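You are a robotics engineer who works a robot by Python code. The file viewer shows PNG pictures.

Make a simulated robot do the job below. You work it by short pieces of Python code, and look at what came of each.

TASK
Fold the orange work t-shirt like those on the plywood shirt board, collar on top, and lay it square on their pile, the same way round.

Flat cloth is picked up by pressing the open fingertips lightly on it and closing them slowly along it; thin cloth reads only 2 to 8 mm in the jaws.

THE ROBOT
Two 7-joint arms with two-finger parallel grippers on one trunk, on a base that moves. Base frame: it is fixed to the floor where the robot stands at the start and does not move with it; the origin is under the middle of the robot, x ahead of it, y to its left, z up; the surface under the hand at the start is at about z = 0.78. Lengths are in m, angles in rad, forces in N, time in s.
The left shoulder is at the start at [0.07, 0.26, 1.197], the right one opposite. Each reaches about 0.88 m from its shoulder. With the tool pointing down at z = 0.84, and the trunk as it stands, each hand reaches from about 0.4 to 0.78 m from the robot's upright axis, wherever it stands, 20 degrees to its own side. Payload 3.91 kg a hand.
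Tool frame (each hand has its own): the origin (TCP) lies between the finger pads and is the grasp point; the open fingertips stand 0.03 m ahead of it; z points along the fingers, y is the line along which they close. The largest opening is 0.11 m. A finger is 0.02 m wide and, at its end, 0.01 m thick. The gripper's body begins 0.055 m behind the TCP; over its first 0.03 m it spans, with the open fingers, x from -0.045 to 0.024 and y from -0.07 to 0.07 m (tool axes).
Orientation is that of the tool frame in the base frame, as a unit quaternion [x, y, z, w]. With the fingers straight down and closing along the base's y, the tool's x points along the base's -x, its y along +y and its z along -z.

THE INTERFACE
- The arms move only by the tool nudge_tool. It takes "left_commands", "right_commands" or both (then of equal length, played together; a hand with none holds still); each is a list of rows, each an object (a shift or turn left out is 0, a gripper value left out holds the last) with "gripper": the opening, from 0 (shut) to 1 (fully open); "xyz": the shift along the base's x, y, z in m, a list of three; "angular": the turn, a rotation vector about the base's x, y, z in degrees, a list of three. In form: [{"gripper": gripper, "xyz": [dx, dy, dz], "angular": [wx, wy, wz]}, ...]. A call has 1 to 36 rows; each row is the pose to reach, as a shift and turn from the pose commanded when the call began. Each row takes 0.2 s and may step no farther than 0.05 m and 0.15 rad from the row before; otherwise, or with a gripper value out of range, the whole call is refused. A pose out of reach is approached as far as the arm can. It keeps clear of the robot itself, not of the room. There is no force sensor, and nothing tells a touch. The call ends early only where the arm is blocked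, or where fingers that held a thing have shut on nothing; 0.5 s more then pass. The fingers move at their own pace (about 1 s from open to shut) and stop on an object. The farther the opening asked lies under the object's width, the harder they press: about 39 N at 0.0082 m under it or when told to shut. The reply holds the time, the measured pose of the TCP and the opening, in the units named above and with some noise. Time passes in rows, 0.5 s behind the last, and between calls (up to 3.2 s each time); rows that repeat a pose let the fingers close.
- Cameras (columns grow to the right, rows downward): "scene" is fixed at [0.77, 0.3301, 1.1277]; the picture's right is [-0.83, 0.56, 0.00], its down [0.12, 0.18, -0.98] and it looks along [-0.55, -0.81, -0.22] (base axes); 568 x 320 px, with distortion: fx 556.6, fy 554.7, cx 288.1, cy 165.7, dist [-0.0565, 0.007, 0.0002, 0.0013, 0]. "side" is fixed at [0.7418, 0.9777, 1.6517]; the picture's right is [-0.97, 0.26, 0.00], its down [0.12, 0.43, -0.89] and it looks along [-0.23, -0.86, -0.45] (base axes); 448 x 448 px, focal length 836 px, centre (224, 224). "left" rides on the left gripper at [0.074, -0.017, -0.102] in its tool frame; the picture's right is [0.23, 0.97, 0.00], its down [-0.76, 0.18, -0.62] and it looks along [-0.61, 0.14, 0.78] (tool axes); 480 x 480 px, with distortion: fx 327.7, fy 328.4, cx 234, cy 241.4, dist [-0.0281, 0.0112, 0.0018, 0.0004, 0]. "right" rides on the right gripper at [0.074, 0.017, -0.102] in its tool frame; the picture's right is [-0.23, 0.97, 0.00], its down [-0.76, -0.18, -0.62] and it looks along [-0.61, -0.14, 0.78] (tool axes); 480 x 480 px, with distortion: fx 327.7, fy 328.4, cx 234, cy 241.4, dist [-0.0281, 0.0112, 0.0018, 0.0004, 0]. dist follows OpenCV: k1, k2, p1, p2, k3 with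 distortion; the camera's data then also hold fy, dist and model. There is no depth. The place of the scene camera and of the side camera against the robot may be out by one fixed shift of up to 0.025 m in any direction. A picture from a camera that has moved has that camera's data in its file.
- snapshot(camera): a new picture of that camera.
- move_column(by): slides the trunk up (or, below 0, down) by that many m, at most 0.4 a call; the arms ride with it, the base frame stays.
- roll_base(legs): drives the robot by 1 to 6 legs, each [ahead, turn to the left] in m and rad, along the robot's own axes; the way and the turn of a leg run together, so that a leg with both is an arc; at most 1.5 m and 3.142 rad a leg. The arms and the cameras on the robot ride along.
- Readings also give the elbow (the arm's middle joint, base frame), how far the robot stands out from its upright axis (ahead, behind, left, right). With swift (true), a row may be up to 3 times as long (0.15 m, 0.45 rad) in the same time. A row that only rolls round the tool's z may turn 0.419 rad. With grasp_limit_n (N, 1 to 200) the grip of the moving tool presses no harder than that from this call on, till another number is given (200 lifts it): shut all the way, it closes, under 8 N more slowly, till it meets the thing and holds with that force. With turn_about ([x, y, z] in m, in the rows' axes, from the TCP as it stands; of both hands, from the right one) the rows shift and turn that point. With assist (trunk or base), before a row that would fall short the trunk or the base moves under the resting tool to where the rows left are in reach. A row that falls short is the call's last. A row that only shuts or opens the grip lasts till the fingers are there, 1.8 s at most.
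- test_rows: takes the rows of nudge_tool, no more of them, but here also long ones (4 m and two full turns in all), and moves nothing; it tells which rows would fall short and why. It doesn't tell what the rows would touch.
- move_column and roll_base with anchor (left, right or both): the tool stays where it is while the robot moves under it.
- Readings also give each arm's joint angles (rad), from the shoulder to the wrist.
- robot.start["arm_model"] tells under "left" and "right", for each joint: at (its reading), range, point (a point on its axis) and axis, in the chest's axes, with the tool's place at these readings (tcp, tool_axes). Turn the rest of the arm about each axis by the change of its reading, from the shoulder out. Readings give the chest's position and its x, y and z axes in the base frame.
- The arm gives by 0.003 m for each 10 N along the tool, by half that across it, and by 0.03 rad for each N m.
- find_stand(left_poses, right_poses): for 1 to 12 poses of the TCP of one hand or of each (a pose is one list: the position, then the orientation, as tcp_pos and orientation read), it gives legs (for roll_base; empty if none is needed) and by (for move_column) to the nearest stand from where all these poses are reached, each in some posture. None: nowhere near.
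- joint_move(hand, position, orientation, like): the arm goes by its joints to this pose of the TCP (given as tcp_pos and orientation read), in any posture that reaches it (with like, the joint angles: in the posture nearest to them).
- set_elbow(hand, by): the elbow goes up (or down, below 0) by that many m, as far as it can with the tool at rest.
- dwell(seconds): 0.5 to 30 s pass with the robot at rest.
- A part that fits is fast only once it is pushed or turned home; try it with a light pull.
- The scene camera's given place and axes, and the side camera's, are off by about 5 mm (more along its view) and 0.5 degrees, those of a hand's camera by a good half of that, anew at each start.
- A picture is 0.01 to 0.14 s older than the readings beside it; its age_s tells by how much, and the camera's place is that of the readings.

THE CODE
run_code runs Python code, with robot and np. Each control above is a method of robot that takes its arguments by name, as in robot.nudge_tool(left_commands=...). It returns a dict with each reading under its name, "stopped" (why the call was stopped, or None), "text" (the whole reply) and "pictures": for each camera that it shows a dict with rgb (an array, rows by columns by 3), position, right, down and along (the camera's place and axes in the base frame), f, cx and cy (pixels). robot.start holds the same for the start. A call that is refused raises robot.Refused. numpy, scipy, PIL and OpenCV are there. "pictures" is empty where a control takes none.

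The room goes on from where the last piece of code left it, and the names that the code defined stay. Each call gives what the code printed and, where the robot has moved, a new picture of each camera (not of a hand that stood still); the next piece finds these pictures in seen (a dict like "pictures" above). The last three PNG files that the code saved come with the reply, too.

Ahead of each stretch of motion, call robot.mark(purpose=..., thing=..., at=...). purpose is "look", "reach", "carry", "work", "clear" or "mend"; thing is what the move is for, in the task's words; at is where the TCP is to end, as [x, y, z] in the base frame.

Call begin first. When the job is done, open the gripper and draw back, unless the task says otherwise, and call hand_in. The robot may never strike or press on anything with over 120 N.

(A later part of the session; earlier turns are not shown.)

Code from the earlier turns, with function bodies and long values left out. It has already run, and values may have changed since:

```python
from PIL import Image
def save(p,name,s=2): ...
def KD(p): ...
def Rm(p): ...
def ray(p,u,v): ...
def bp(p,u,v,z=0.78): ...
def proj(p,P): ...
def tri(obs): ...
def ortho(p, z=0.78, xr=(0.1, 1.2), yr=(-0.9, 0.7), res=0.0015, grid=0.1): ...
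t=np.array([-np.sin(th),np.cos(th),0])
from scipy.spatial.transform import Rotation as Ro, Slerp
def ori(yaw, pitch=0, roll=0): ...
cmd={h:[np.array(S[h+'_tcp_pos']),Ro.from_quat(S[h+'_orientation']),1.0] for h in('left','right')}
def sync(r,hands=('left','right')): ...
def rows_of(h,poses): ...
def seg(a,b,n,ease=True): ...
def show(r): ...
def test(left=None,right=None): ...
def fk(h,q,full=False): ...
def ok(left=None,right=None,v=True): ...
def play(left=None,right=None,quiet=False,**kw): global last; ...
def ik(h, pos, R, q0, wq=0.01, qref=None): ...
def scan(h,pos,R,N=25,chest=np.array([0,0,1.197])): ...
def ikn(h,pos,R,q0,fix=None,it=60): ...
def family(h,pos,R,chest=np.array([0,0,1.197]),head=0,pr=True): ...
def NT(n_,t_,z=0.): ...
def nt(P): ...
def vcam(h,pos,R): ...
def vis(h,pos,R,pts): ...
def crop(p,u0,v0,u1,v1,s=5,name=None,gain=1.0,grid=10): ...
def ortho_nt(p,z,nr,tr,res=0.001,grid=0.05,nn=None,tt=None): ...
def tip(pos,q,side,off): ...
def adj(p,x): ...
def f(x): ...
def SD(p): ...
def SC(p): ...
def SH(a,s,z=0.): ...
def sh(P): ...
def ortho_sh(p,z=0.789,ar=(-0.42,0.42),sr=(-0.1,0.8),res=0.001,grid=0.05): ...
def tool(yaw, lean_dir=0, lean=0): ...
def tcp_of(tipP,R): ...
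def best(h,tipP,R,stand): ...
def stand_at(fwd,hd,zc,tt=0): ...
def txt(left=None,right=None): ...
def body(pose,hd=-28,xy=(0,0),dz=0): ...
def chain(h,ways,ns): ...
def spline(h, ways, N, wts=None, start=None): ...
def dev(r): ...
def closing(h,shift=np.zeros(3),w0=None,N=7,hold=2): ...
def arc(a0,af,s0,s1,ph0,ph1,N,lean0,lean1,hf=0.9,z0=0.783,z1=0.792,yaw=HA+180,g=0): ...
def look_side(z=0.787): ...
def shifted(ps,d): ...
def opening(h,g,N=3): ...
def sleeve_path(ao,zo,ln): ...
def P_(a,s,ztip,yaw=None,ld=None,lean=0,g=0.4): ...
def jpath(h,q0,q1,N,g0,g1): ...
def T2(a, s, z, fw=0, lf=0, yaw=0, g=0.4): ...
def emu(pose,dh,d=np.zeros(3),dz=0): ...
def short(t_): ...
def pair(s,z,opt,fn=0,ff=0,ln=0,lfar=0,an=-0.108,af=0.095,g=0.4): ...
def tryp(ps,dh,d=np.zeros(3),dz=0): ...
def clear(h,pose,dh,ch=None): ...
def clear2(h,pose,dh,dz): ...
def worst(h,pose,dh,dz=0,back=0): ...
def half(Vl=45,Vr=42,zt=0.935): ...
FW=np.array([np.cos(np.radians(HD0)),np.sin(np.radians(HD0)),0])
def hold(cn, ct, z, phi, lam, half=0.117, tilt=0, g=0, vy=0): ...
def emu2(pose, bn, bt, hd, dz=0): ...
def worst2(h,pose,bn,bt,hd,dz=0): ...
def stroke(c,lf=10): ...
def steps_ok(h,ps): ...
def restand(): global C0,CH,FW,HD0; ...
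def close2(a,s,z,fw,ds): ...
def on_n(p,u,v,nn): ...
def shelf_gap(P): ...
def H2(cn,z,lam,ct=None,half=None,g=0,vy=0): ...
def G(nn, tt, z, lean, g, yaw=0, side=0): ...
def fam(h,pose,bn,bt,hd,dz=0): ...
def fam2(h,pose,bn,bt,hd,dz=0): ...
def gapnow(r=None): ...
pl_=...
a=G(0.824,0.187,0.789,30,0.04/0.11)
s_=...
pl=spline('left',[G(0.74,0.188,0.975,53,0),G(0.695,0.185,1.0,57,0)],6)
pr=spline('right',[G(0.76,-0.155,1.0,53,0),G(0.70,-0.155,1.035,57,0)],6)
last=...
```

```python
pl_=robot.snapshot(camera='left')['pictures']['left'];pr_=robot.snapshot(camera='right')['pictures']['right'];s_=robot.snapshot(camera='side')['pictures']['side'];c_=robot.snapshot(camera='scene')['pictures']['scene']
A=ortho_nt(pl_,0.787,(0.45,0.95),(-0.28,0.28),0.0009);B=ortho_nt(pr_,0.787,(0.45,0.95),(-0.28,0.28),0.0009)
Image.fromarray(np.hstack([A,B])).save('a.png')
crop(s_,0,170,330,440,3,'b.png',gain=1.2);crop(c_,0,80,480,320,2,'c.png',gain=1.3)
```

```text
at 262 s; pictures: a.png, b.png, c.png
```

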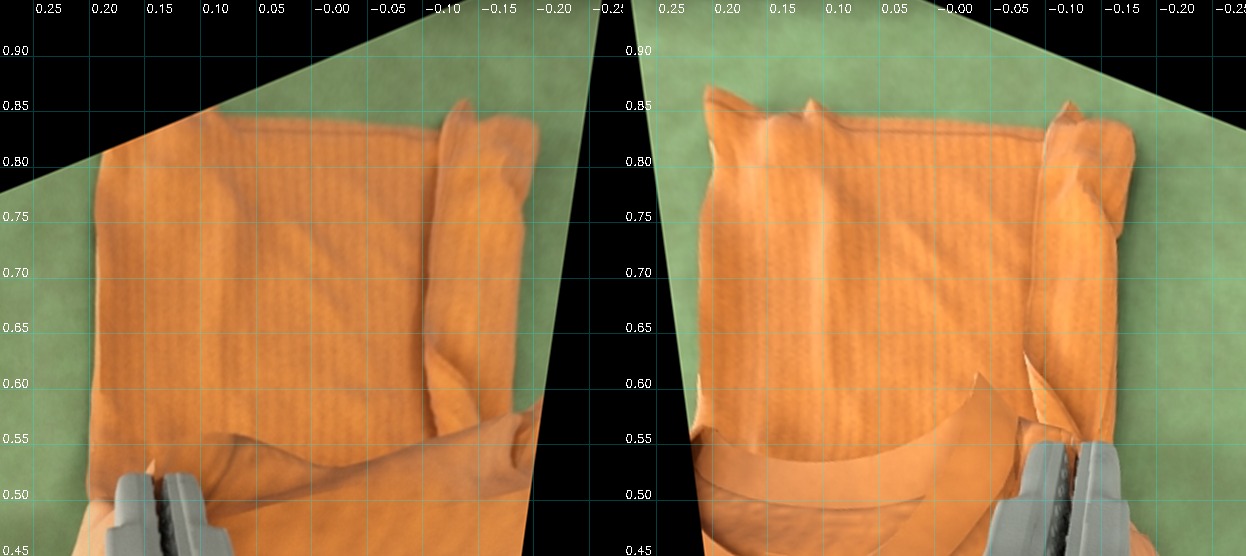

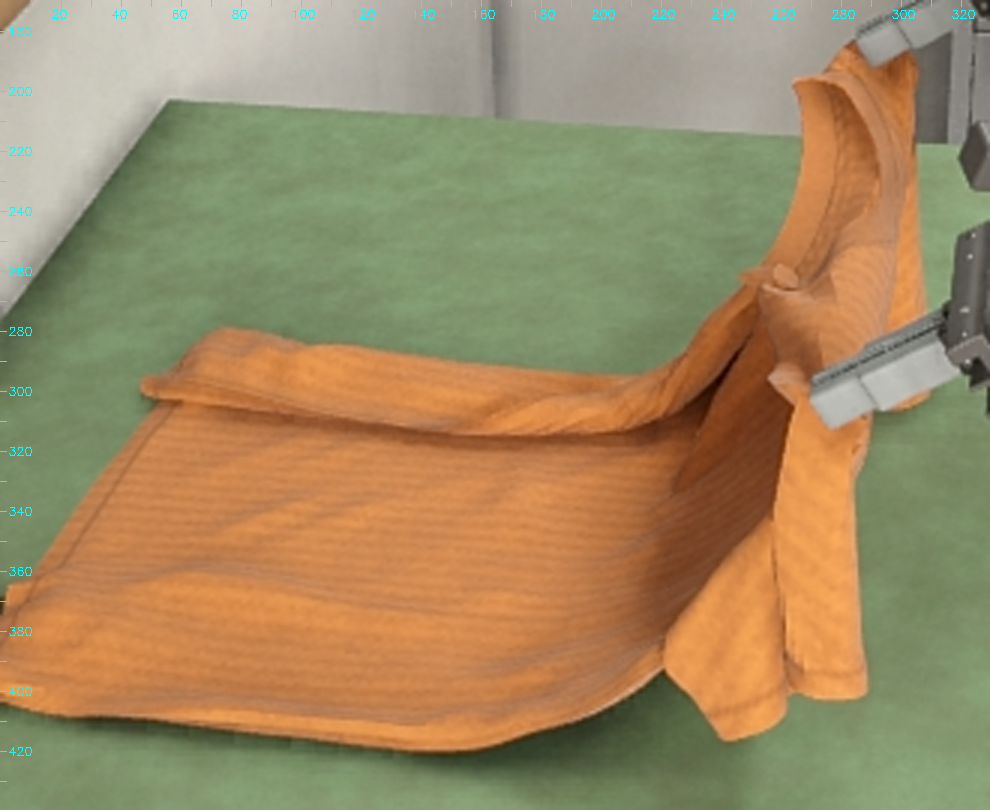

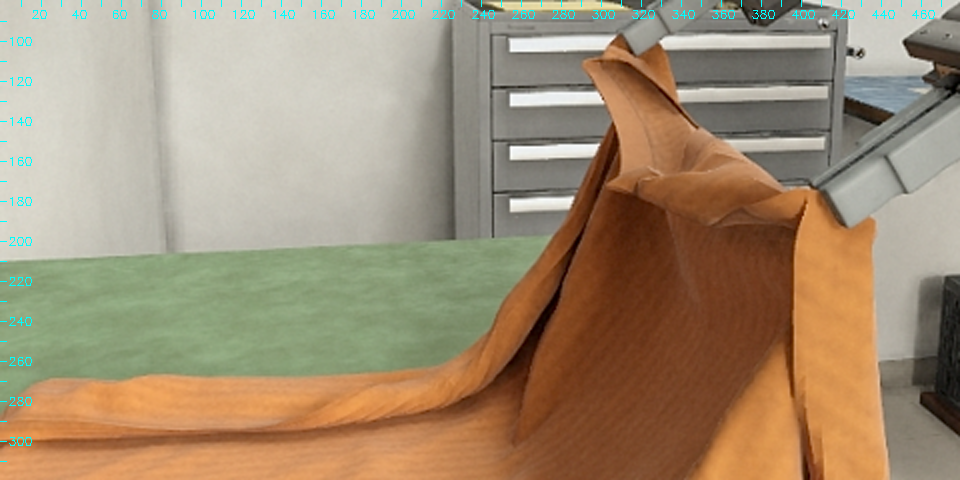

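```python
sd=SD(s_);sc=SC(c_)
def at_t(p,u,v,tt):
    o,d=ray(p,u,v);k=(tt-o@t)/(d@t);return np.round(nt(o+k*d),3)
for nm,u,v,ts in[('L sleeve a',242,416,(0.18,0.22,0.26)),('L sleeve b',288,402,(0.18,0.22,0.26)),('L armpit',221,388,(0.18,0.21)),('R sleeve',302,303,(-0.17,-0.2,-0.24))]:
    print(nm,[at_t(sd,u,v,x) for x in ts])
crop(pl_,110,150,330,320,4,'a.png',gain=1.1);crop(pr_,180,140,400,320,4,'b.png',gain=1.1)
for p_,u,v in[(pl_,146,262),(pl_,165,296),(pr_,315,295),(pr_,300,250)]: print((u,v),[np.round(nt(bp(p_,u,v,z)),3) for z in(0.80,0.85,0.9)])
```

```text
L sleeve a [array([0.433, 0.18 , 0.8  ]), array([0.427, 0.22 , 0.833]), array([0.422, 0.26 , 0.867])]
L sleeve b [array([0.363, 0.18 , 0.835]), array([0.36 , 0.22 , 0.867]), array([0.357, 0.26 , 0.899])]
L armpit [array([0.464, 0.18 , 0.85 ]), array([0.459, 0.21 , 0.874])]
R sleeve [array([ 0.365, -0.17 ,  0.792]), array([ 0.366, -0.2  ,  0.773]), array([ 0.369, -0.24 ,  0.748])]
(146, 262) [array([0.394, 0.223, 0.8  ]), array([0.383, 0.218, 0.85 ]), array([0.371, 0.212, 0.9  ])]
(165, 296) [array([0.364, 0.198, 0.8  ]), array([0.357, 0.196, 0.85 ]), array([0.35 , 0.195, 0.9  ])]
(315, 295) [array([ 0.376, -0.212,  0.8  ]), array([ 0.369, -0.208,  0.85 ]), array([ 0.362, -0.205,  0.9  ])]
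(300, 250) [array([ 0.429, -0.205,  0.8  ]), array([ 0.415, -0.203,  0.85 ]), array([ 0.401, -0.2  ,  0.9  ])]
at 262 s; pictures: a.png, b.png
```

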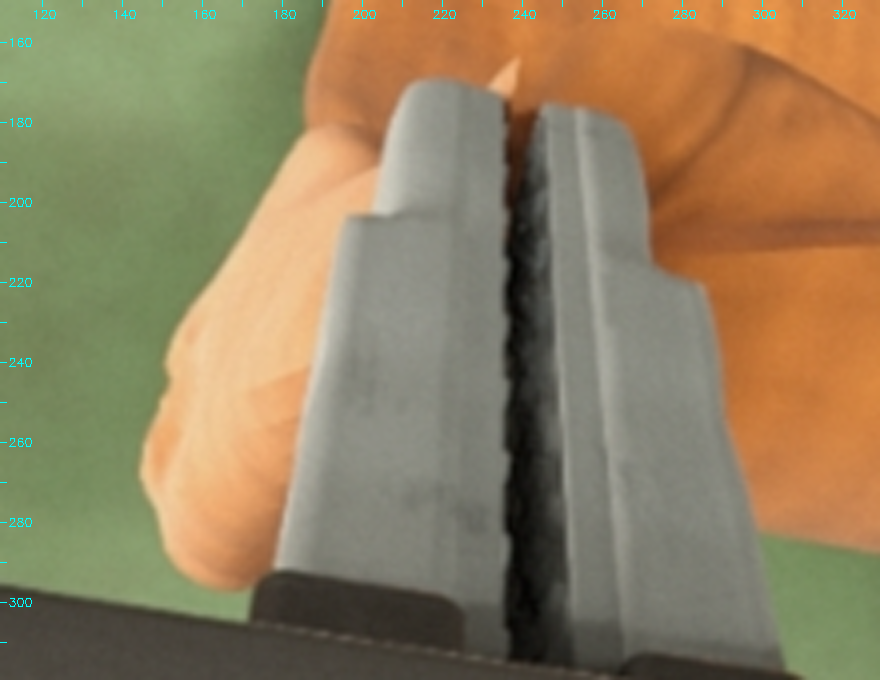

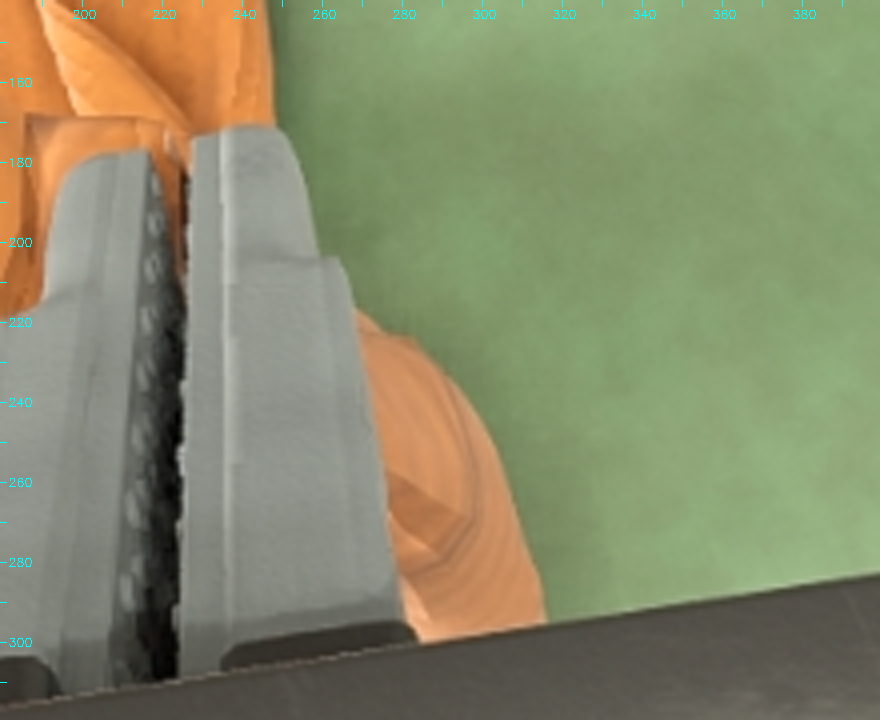

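```python
WL=[G(0.365,0.245,0.99,52,0),G(0.33,0.25,0.93,44,0),G(0.29,0.205,0.845,34,0),G(0.268,0.185,0.80,28,0)]
WR=[G(0.352,-0.095,0.965,46,0),G(0.312,-0.09,0.90,36,0),G(0.262,-0.135,0.83,27,0),G(0.228,-0.155,0.785,22,0)]
wt=[2.2,1.5,2.0,1.2]
pl=spline('left',WL,18,wts=wt);pr=spline('right',WR,18,wts=wt)
print(short(txt(pl,pr)))
if steps_ok('left',pl) and steps_ok('right',pr) and ok(pl,pr):
    r=play(pl,pr,quiet=True);dev(r);print(r['stopped'],r['left_joint angles'],r['right_joint angles'])
    s_=robot.snapshot(camera='side')['pictures']['side'];crop(s_,0,220,400,448,3,'b.png',gain=1.2)
    Image.fromarray(ortho_nt(SD(s_),0.79,(0.15,0.95),(-0.4,0.4),0.001)).save('a.png')
```

```text
OK
every row is in reach
left dev mm [ 0.6 -0.6 -0.9] rot [-0.1  0.1  0. ] w 0.003 tip [-0.3374  0.0524  0.7991]
right dev mm [ 0.5 -0.5 -0.4] rot [0.2 0.2 0.2] w 0.0032 tip [-0.3507  0.3943  0.7845]
None [1.871, 0.363, -2.11, 2.274, -1.164, -0.527, 0.22] [1.911, 0.229, -2.19, 2.398, -1.162, -0.468, 0.569]
at 266 s; pictures: scene, right, left, side, b.png, a.png
```

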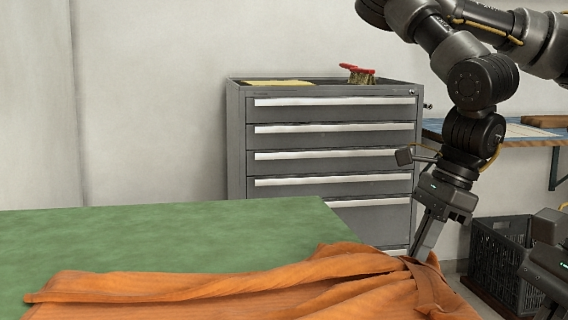

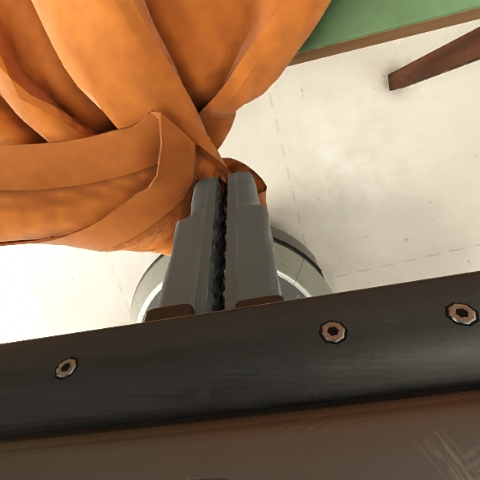

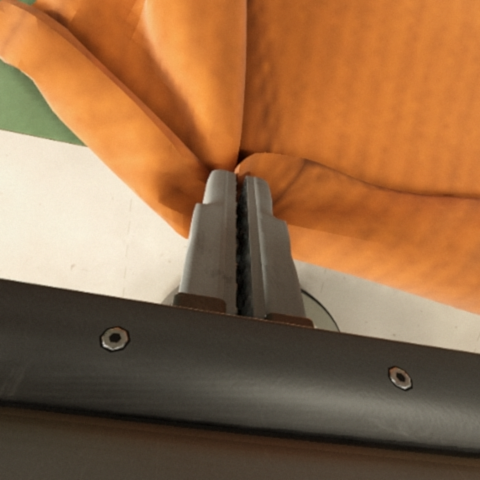

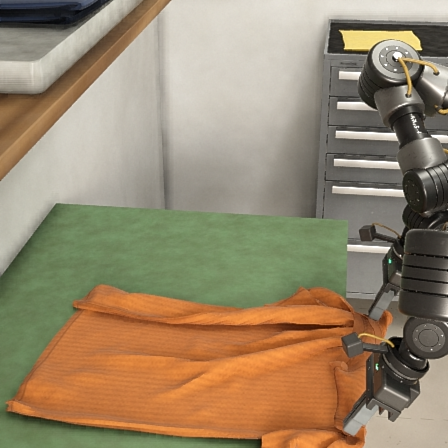

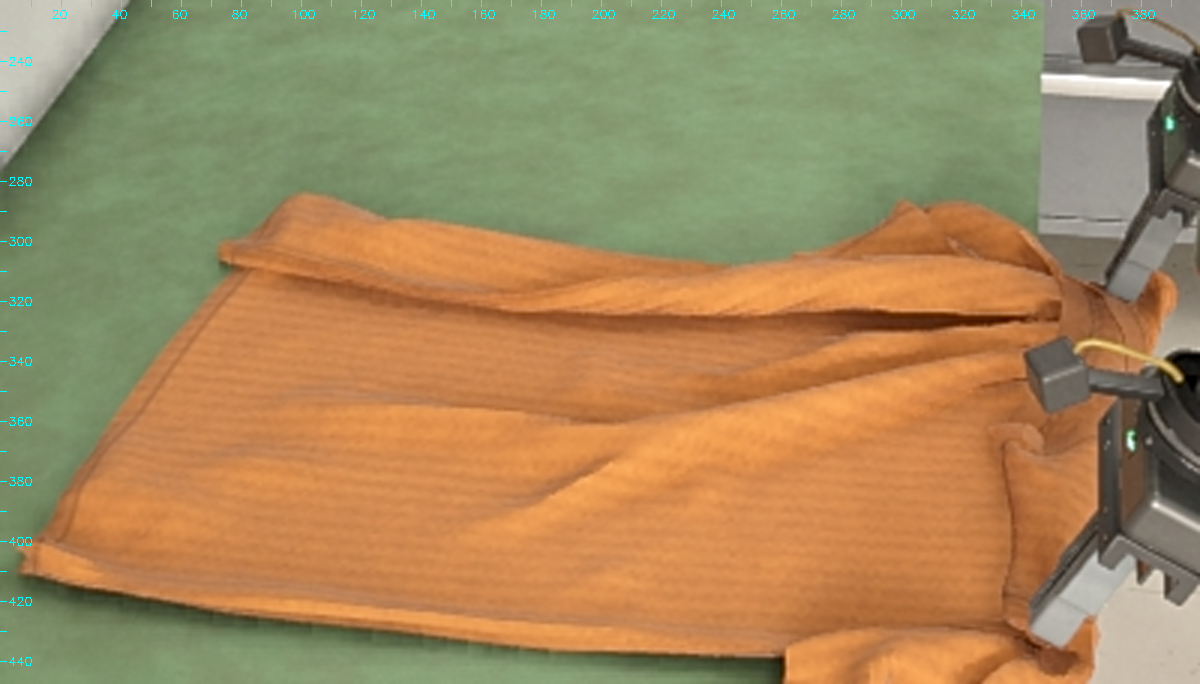

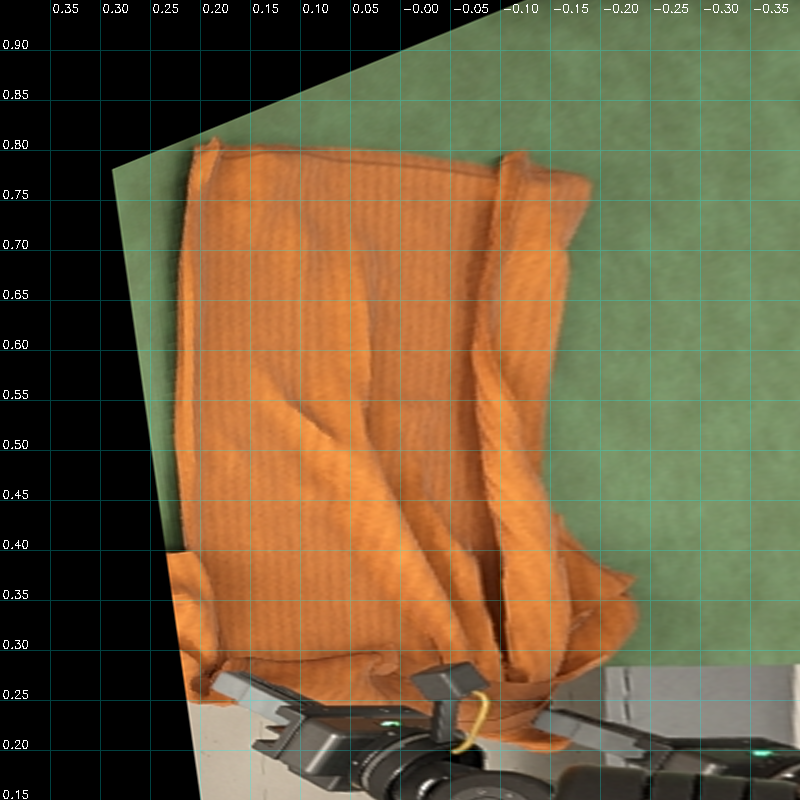

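```python
a=G(0.262,0.185,0.80,28,0.035/0.11);b=G(0.222,-0.155,0.785,22,0.035/0.11)
pl=[a]*3+spline('left',[G(0.24,0.185,0.835,26,0.36),G(0.30,0.19,0.95,26,0.4),G(0.42,0.20,1.03,32,0.42)],14,start=a)
pr=[b]*3+spline('right',[G(0.21,-0.155,0.83,20,0.36),G(0.30,-0.17,0.95,24,0.4),G(0.42,-0.18,1.03,32,0.42)],14,start=b)
print(short(txt(pl,pr)))
if steps_ok('left',pl) and steps_ok('right',pr) and ok(pl,pr):
    robot.mark(purpose='mend',thing='orange work t-shirt',at=[float(x) for x in G(0.785,0.19,0.785,30,0)[0]])
    r=play(pl,pr,quiet=True);dev(r);print(r['stopped'],r['left_joint angles'],r['right_joint angles'])
    s_=robot.snapshot(camera='side')['pictures']['side'];crop(s_,0,220,400,448,3,'b.png',gain=1.2)
    pl_=robot.snapshot(camera='left')['pictures']['left'];pr_=robot.snapshot(camera='right')['pictures']['right']
    Image.fromarray(np.hstack([ortho_nt(pl_,0.79,(0.15,0.75),(-0.1,0.45),0.001),ortho_nt(pr_,0.79,(0.15,0.75),(-0.45,0.1),0.001)])).save('a.png')
```

```text
OK
every row is in reach
left dev mm [ 0.9  0.3 -0.4] rot [ 0.  -0.  -0.1] w 0.0459 tip [-0.1871  0.0246  1.0296]
right dev mm [ 0.6 -0.3 -0.7] rot [-0.   0.1  0.2] w 0.0473 tip [-0.1573  0.404   1.0292]
None [2.217, 0.398, -1.972, 1.686, -1.166, 0.049, -0.344] [2.311, 0.419, -2.086, 1.803, -1.136, 0.059, -0.169]
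at 271 s; pictures: scene, right, left, side, b.png, a.png
```

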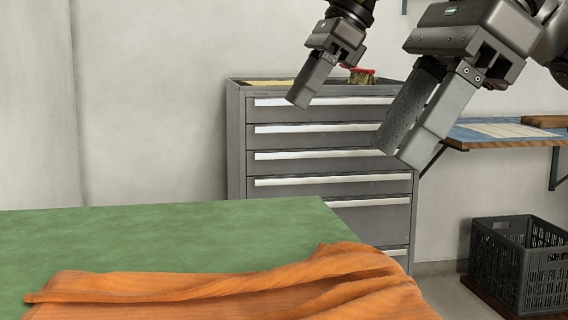

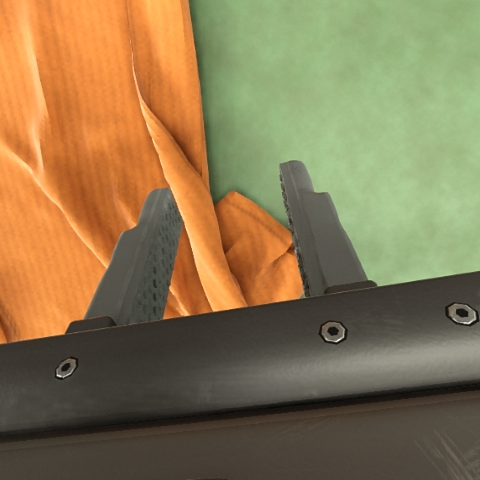

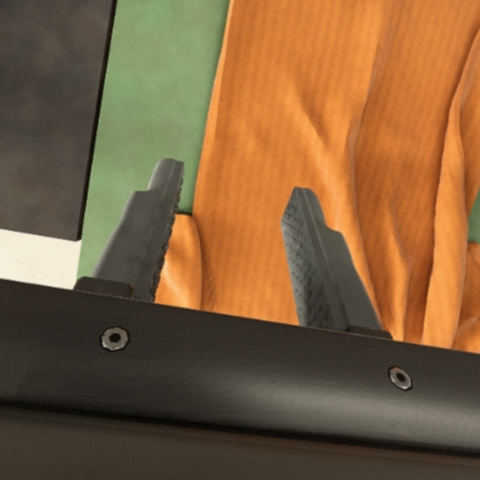

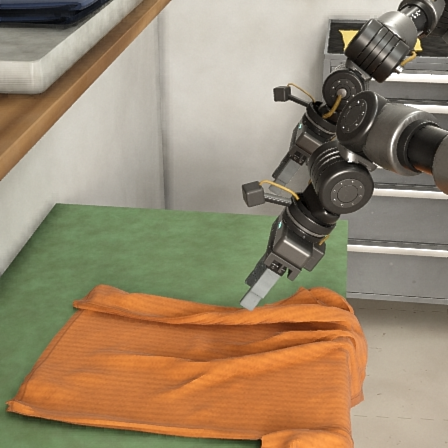

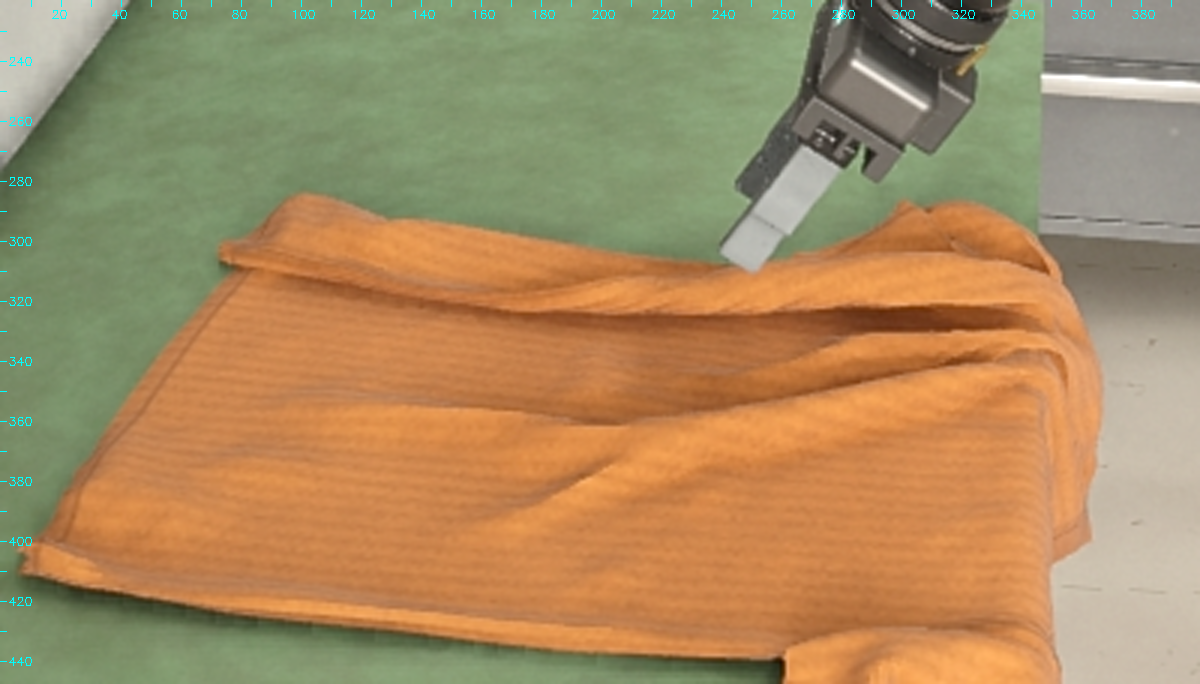

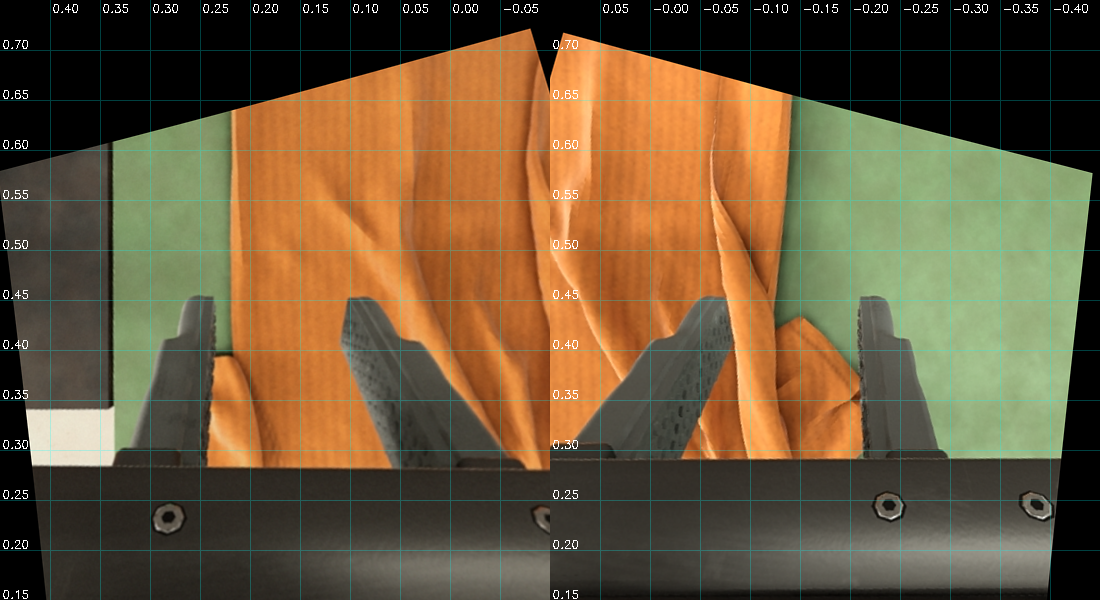

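```python
def gap_after(dn,r=None):
    r=last if r is None else r;o=[]
    Rc_=Ro.from_matrix(np.array(r['chest axes']).T);ch_=np.array(r['chest position'])+FW*dn
    for h in('left','right'):
        pts=Rc_.apply(fk(h,np.array(r[h+'_joint angles']),True)[2])+ch_
        o.append((int(1000*(min([shelf_gap(pts[3]*(1-u)+pts[4]*u) for u in np.linspace(0,1,11)]+[shelf_gap(pts[5])])-0.07)),np.round(nt(pts[3]),3),np.round(nt(pts[5]),3)))
    return o
print(gap_after(0.27))
for bn in(0.03,0.05,0.07):
    for ln in(35,45):
        print(bn,ln,fam('left',G(0.92,0.20,0.80,ln,0),bn,0.0,3.6),'|',fam('right',G(0.92,-0.275,0.80,ln,0),bn,0.0,3.6))
for bn in(0.03,0.05):
  for dz in(0,0.11):
    for tt in(0.34,0.2,0.05,-0.1):
        print(bn,dz,tt,fam2('left',G(0.40,tt,0.79,0,0),bn,0.0,3.6,dz),'|',fam2('right',G(0.40,-0.07-tt,0.79,0,0),bn,0.0,3.6,dz))
```

```text
[(25, array([0.393, 0.406, 1.301]), array([0.573, 0.218, 1.217])), (26, array([ 0.418, -0.364,  1.323]), array([ 0.574, -0.163,  1.216]))]
0.03 35 none | none
0.03 45 none | 9 sol, best margin 0.59 q [ 1.5  0.3 -1.9  0.6 -0.6 -0.1 -1.1] shelf 212
0.05 35 none | 6 sol, best margin 0.41 q [ 1.6  0.2 -2.1  0.4 -0.7  0.2 -1. ] shelf 203
0.05 45 6 sol, best margin 0.33 q [ 1.3  0.  -0.9  0.4 -0.5 -0.6 -2. ] shelf 246 | 9 sol, best margin 0.78 q [ 1.5  0.4 -1.7  0.8 -0.7 -0.3 -1.2] shelf 187
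0.07 35 none | 9 sol, best margin 0.66 q [ 1.6  0.4 -1.9  0.7 -0.8 -0.  -1.1] shelf 173
0.07 45 9 sol, best margin 0.52 q [ 1.3  0.1 -1.1  0.6 -0.7 -0.6 -1.7] shelf 204 | 9 sol, best margin 0.79 q [ 1.5  0.5 -1.7  1.  -0.7 -0.4 -1.1] shelf 168
0.03 0 0.34 0.19 [ 2.   0.8 -2.3  2.3 -1.1 -0.  -0.2] | 0.17 [ 2.1  1.2 -2.3  2.3 -1.3 -0.  -0.5]
0.03 0 0.2 0.18 [ 2.   0.3 -2.3  2.3 -0.9 -0.   0.2] | 0.04 [ 2.1  0.6 -2.5  2.5 -0.9 -0.1  0.1]
0.03 0 0.05 0.34 [ 2.  -0.1 -2.1  2.1 -0.9  0.1  0.5] | 0.15 [ 2.1  0.2 -2.3  2.4 -0.8 -0.1  0.5]
0.03 0 -0.1 0.06 [ 1.7 -0.3 -1.7  1.6 -1.4  0.1  0.3] | 0.32 [ 1.8 -0.1 -1.9  2.  -1.1  0.1  0.6]
0.03 0.11 0.34 0.34 [ 1.6  0.8 -2.1  2.2 -1.1 -0.3 -0.4] | 0.34 [ 1.6  1.2 -2.1  2.2 -1.1 -0.3 -0.6]
0.03 0.11 0.2 0.35 [ 1.6  0.4 -2.1  2.2 -1.1 -0.3  0.1] | 0.22 [ 1.5  0.8 -2.1  2.3 -1.2 -0.4 -0.1]
0.03 0.11 0.05 0.35 [ 1.6 -0.1 -2.1  2.  -1.1 -0.2  0.3] | 0.32 [ 1.6  0.3 -2.1  2.2 -1.1 -0.3  0.3]
0.03 0.11 -0.1 0.03 [ 1.5 -0.4 -1.9  1.5 -1.3 -0.1  0.2] | 0.26 [ 1.6 -0.1 -2.1  1.9 -1.  -0.1  0.5]
0.05 0 0.34 0.11 [ 2.   0.8 -2.3  2.4 -1.1 -0.1 -0.2] | 0.11 [ 2.1  1.3 -2.3  2.4 -1.3 -0.  -0.4]
0.05 0 0.2 0.11 [ 2.   0.3 -2.3  2.4 -0.9 -0.1  0.3] | -0.03 [ 2.1  0.6 -2.5  2.5 -0.9 -0.2  0.1]
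0.05 0 0.05 0.31 [ 1.8 -0.  -1.9  2.2 -1.2  0.   0.5] | 0.09 [ 2.1  0.1 -2.3  2.4 -0.8 -0.1  0.6]
0.05 0 -0.1 0.05 [ 1.7 -0.4 -1.7  1.7 -1.4  0.1  0.4] | 0.30 [ 1.8 -0.1 -1.9  2.1 -1.1  0.1  0.7]
0.05 0.11 0.34 0.29 [ 1.6  0.8 -2.1  2.2 -1.1 -0.3 -0.3] | 0.29 [ 1.6  1.3 -2.1  2.2 -1.1 -0.3 -0.6]
0.05 0.11 0.2 0.28 [ 1.6  0.4 -2.1  2.2 -1.1 -0.3  0.1] | 0.15 [ 1.6  0.7 -2.3  2.4 -1.  -0.4 -0. ]
0.05 0.11 0.05 0.34 [ 1.6 -0.1 -2.1  2.  -1.1 -0.2  0.4] | 0.26 [ 1.6  0.3 -2.1  2.3 -1.2 -0.3  0.4]
0.05 0.11 -0.1 0.02 [ 1.5 -0.4 -1.9  1.6 -1.3 -0.1  0.3] | 0.24 [ 1.6 -0.2 -2.1  1.9 -1.  -0.1  0.5]
at 271 s; pictures: none, as the robot has not moved
```

```python
pl=seg(cmd['left'],G(0.455,0.185,0.925,33,0.4),5);pr=seg(cmd['right'],G(0.455,-0.15,0.925,33,0.4),5)
if steps_ok('left',pl) and steps_ok('right',pr) and ok(pl,pr):
    r=play(pl,pr,quiet=True);g_=gap_after(0.295);print(g_)
    if min(g_[0][0],g_[1][0])>25:
        r=robot.roll_base(legs=[[0.295,0.0]]);last=r;sync(r);restand();print(r['stopped'],gapnow())
        pl_=robot.snapshot(camera='left')['pictures']['left'];pr_=robot.snapshot(camera='right')['pictures']['right']
        Image.fromarray(np.hstack([ortho_nt(pl_,0.787,(0.62,0.9),(0.02,0.3),0.0005),ortho_nt(pr_,0.795,(0.62,0.9),(-0.26,0.02),0.0005)])).save('a.png')
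        for h in('left','right'): print(h,np.round(nt(cmd[h][0]+0.03*cmd[h][1].as_matrix()[:,2]),3),r[h+'_width'])
```

```text
every row is in reach
[(91, array([0.46 , 0.389, 1.238]), array([0.63 , 0.204, 1.11 ])), (61, array([ 0.494, -0.326,  1.26 ]), array([ 0.631, -0.13 ,  1.109]))]
stand [0.071 0.005 1.093] 3.6
None [(94, array([0.452, 0.392, 1.238])), (63, array([ 0.491, -0.323,  1.26 ]))]
left [0.743 0.208 0.925] 0.0429
right [ 0.745 -0.127  0.925] 0.0443
at 275 s; pictures: scene, right, left, side, a.png
```

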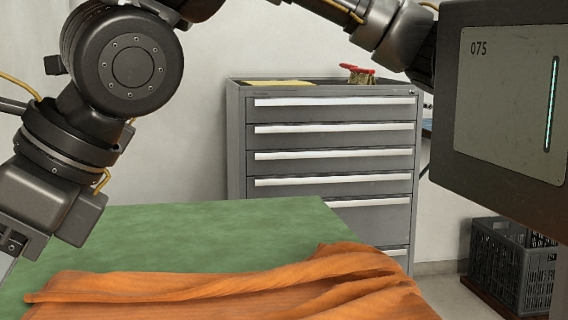

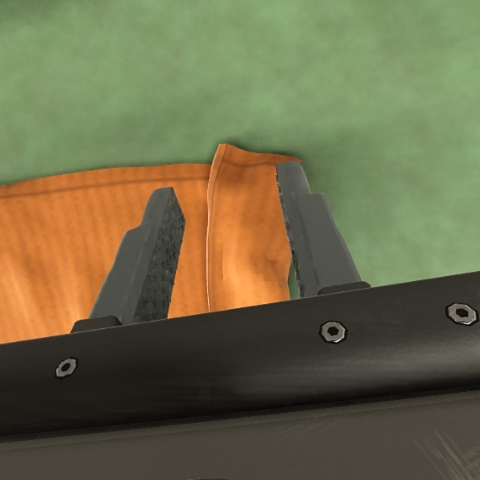

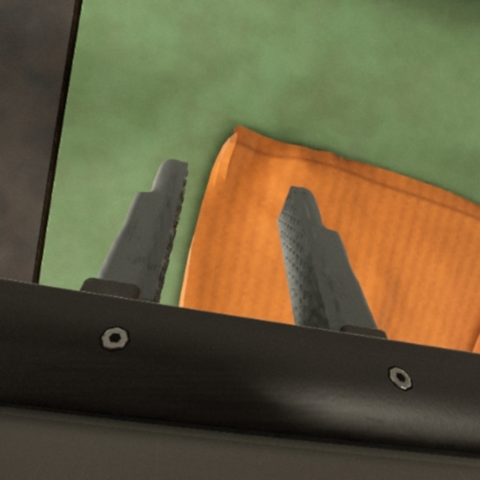

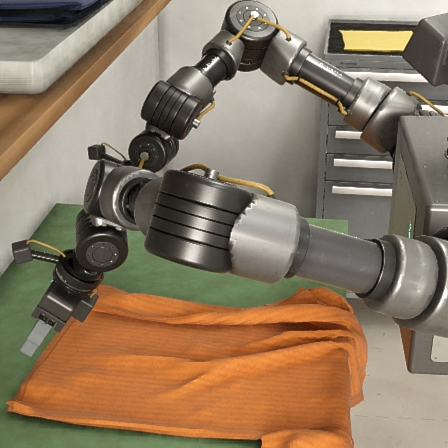

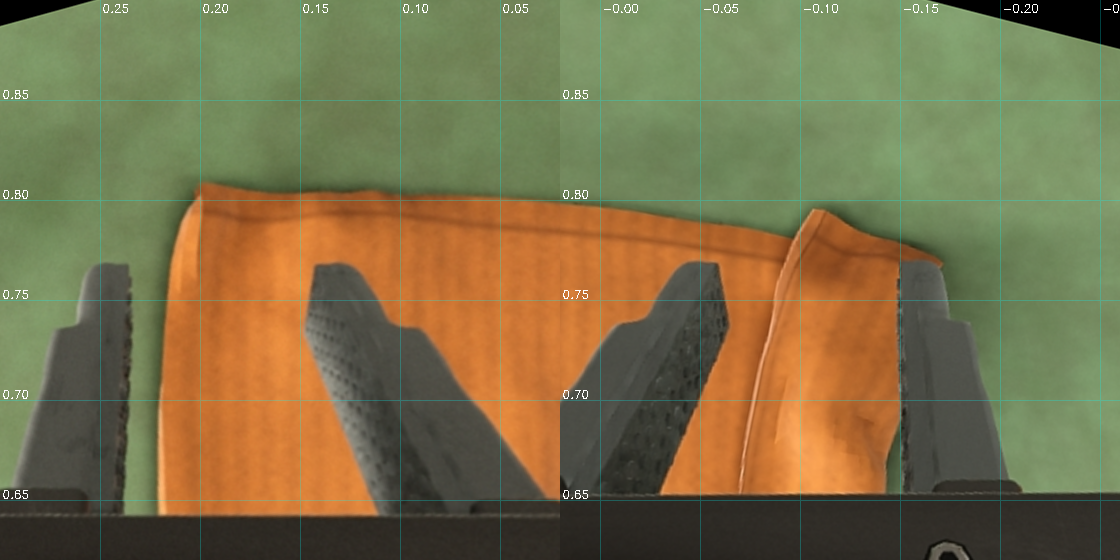

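```python
a=G(0.793,0.19,0.7855,33,0.04/0.11);b=G(0.786,-0.113,0.7905,33,0.038/0.11)
pl=spline('left',[G(0.788,0.193,0.825,33,0.04/0.11),a],7);pr=spline('right',[G(0.782,-0.115,0.83,33,0.038/0.11),b],7)
if steps_ok('left',pl) and steps_ok('right',pr) and ok(pl,pr):
    r=play(pl,pr,quiet=True);dev(r)
    if not r['short']:
        r=play(closing('left',N=5),closing('right',N=5),quiet=True);dev(r);print(r['stopped'])
        pl=seg(cmd['left'],G(0.815,0.19,0.81,36,0),3);pr=seg(cmd['right'],G(0.808,-0.135,0.835,36,0),3)
        if ok(pl,pr): r=play(pl,pr,quiet=True);dev(r);print(r['stopped'],gapnow())
```

```text
every row is in reach
left dev mm [ 0.8 -0.2  2.1] rot [-0.2 -0.1  0.1] w 0.0397 tip [0.1858 0.0058 0.7877]
right dev mm [-0.3 -0.1  0. ] rot [0.1 0.  0.2] w 0.0381 tip [0.2015 0.3087 0.7905]
left dev mm [-0.  -1.   2.3] rot [-0.4 -0.3 -0.1] w 0.0035 tip [0.1856 0.007  0.788 ]
right dev mm [-0.7 -0.2 -0.3] rot [ 0.2 -0.1  0.1] w 0.0022 tip [0.2012 0.3089 0.7903]
None
every row is in reach
left dev mm [ 0.3 -1.1  0.1] rot [-0.1 -0.1 -0.2] w 0.0035 tip [0.2076 0.0051 0.8102]
right dev mm [ 0.5 -0.4  0.2] rot [-0.  -0.   0.1] w 0.0022 tip [0.226  0.3289 0.8352]
None [(162, array([0.492, 0.344, 1.146])), (125, array([ 0.523, -0.316,  1.176]))]
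at 281 s; pictures: scene, right, left, side
```

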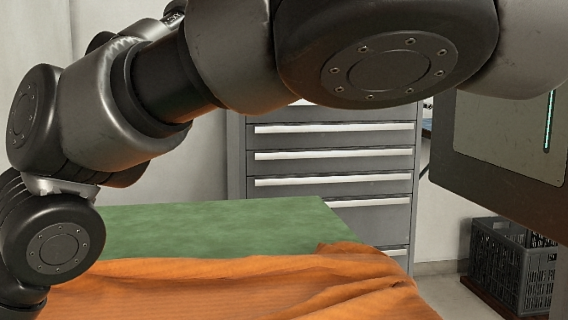

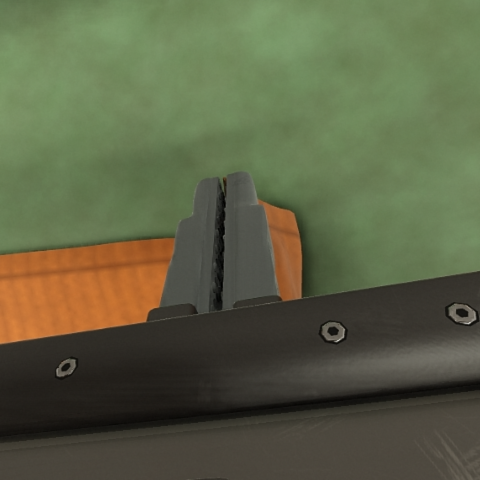

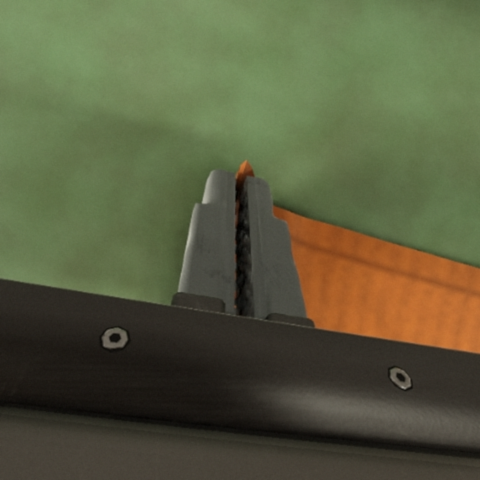

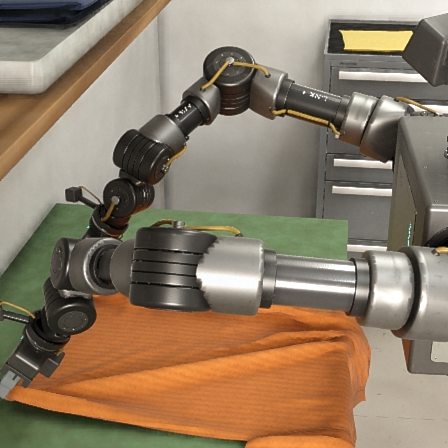

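```python
WL=[G(0.835,0.19,0.808,38,0),G(0.872,0.187,0.802,42,0),G(0.925,0.185,0.798,46,0)]
WR=[G(0.83,-0.205,0.835,38,0),G(0.868,-0.25,0.812,42,0),G(0.925,-0.255,0.798,45,0)]
wt=[1.4,1.3,1.2]
pl=spline('left',WL,11,wts=wt);pr=spline('right',WR,11,wts=wt)
print(short(txt(pl,pr)))
if steps_ok('left',pl) and steps_ok('right',pr) and ok(pl,pr):
    robot.mark(purpose='mend',thing='orange work t-shirt',at=[float(x) for x in WL[-1][0]])
    r=play(pl,pr,quiet=True);dev(r);print(r['stopped'],gapnow())
    s_=robot.snapshot(camera='side')['pictures']['side'];crop(s_,0,220,400,448,3,'b.png',gain=1.2)
    Image.fromarray(ortho_nt(SD(s_),0.79,(0.15,0.98),(-0.45,0.35),0.001)).save('a.png')
```

```text
OK
every row is in reach
left dev mm [ 0.5 -1.  -0.2] rot [ 0.2  0.1 -0.3] w 0.0035 tip [0.3178 0.0013 0.7977]
right dev mm [ 0.6  0.2 -0.9] rot [-0.1 -0.1  0.2] w 0.0022 tip [0.3518 0.4387 0.7972]
None [(233, array([0.503, 0.267, 1.07 ])), (203, array([ 0.523, -0.356,  1.096]))]
at 284 s; pictures: scene, right, left, side, b.png, a.png
```

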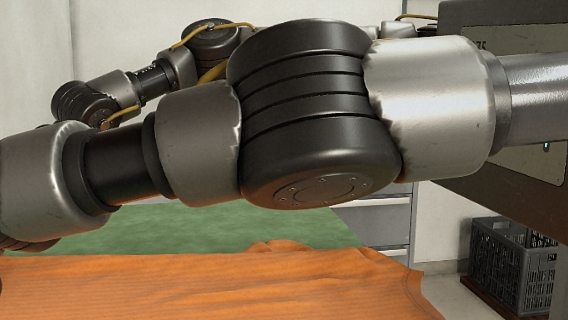

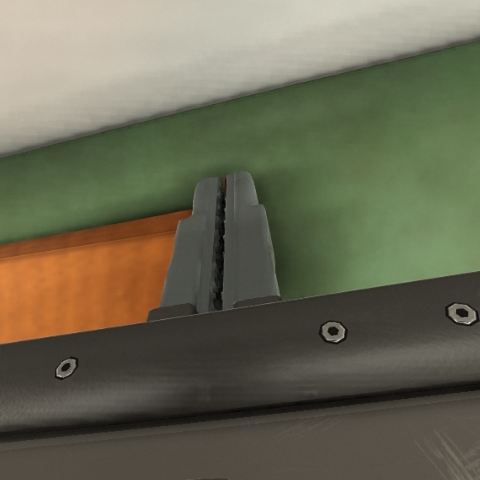

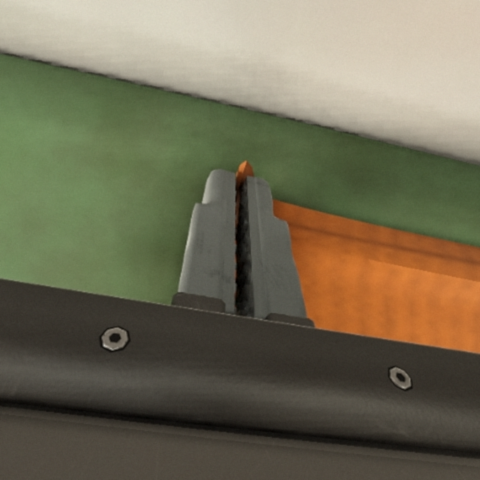

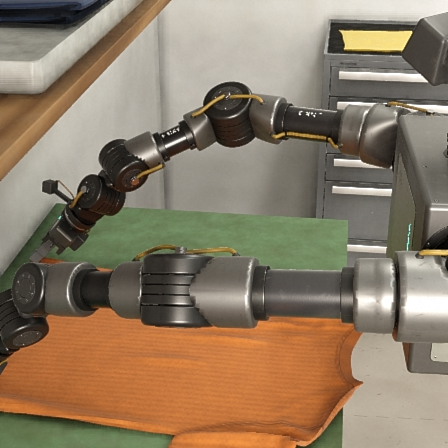

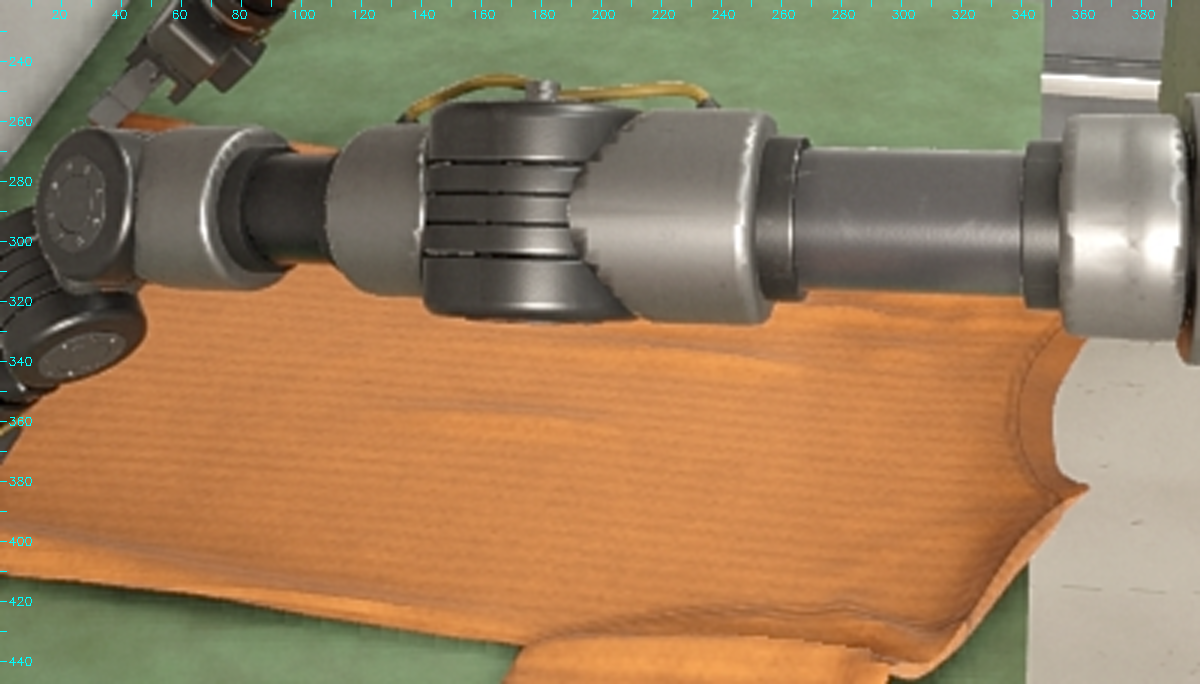

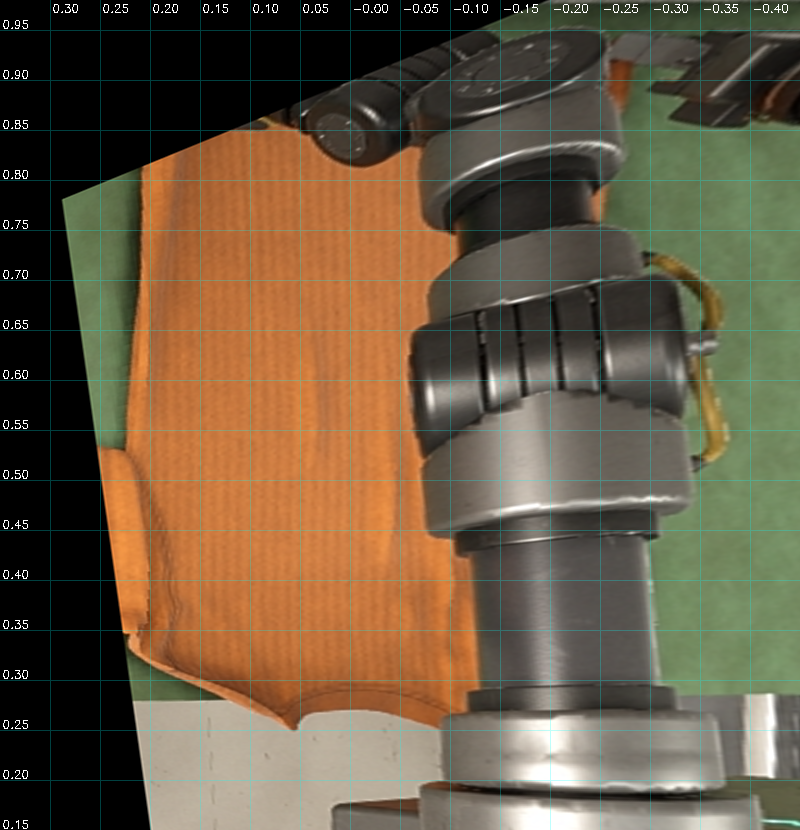

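```python
a=G(0.925,0.185,0.795,46,0.03/0.11);b=G(0.925,-0.255,0.795,45,0.03/0.11)
pl=[a]*3+spline('left',[G(0.91,0.187,0.835,45,0.33),G(0.74,0.23,0.90,32,0.4),G(0.53,0.27,0.95,15,0.42)],16,start=a)
pr=[b]*3+spline('right',[G(0.912,-0.255,0.835,44,0.33),G(0.82,-0.22,0.89,38,0.4),G(0.74,-0.15,0.93,33,0.42)],16,start=b)
print(short(txt(pl,pr)),worst2('left',pl[-1],0.071,0.005,3.6),worst2('left',pl[-6],0.071,0.005,3.6),worst2('right',pr[-1],0.071,0.005,3.6))
if steps_ok('left',pl) and steps_ok('right',pr) and ok(pl,pr):
    robot.mark(purpose='reach',thing='orange work t-shirt',at=[float(x) for x in G(0.48,0.26,0.785,10,0)[0]])
    r=play(pl,pr,quiet=True);dev(r);print(r['stopped'],gapnow())
    s_=robot.snapshot(camera='side')['pictures']['side'];pl_=robot.snapshot(camera='left')['pictures']['left']
    Image.fromarray(ortho_nt(SD(s_),0.79,(0.15,0.98),(-0.45,0.35),0.001)).save('a.png')
    Image.fromarray(ortho_nt(pl_,0.79,(0.28,0.68),(0.05,0.45),0.0005)).save('b.png')
```

```text
OK 117 84 47
every row is in reach
left dev mm [ 0.1 -0.5 -0.4] rot [-0.2 -0.1 -0.2] w 0.0467 tip [-0.0832 -0.0527  0.9496]
right dev mm [ 0.2 -0.6 -0.6] rot [0.  0.2 0. ] w 0.047 tip [0.159  0.3495 0.9294]
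None [(118, array([0.369, 0.487, 1.285])), (84, array([ 0.494, -0.361,  1.231]))]
at 289 s; pictures: scene, right, left, side, a.png, b.png
```

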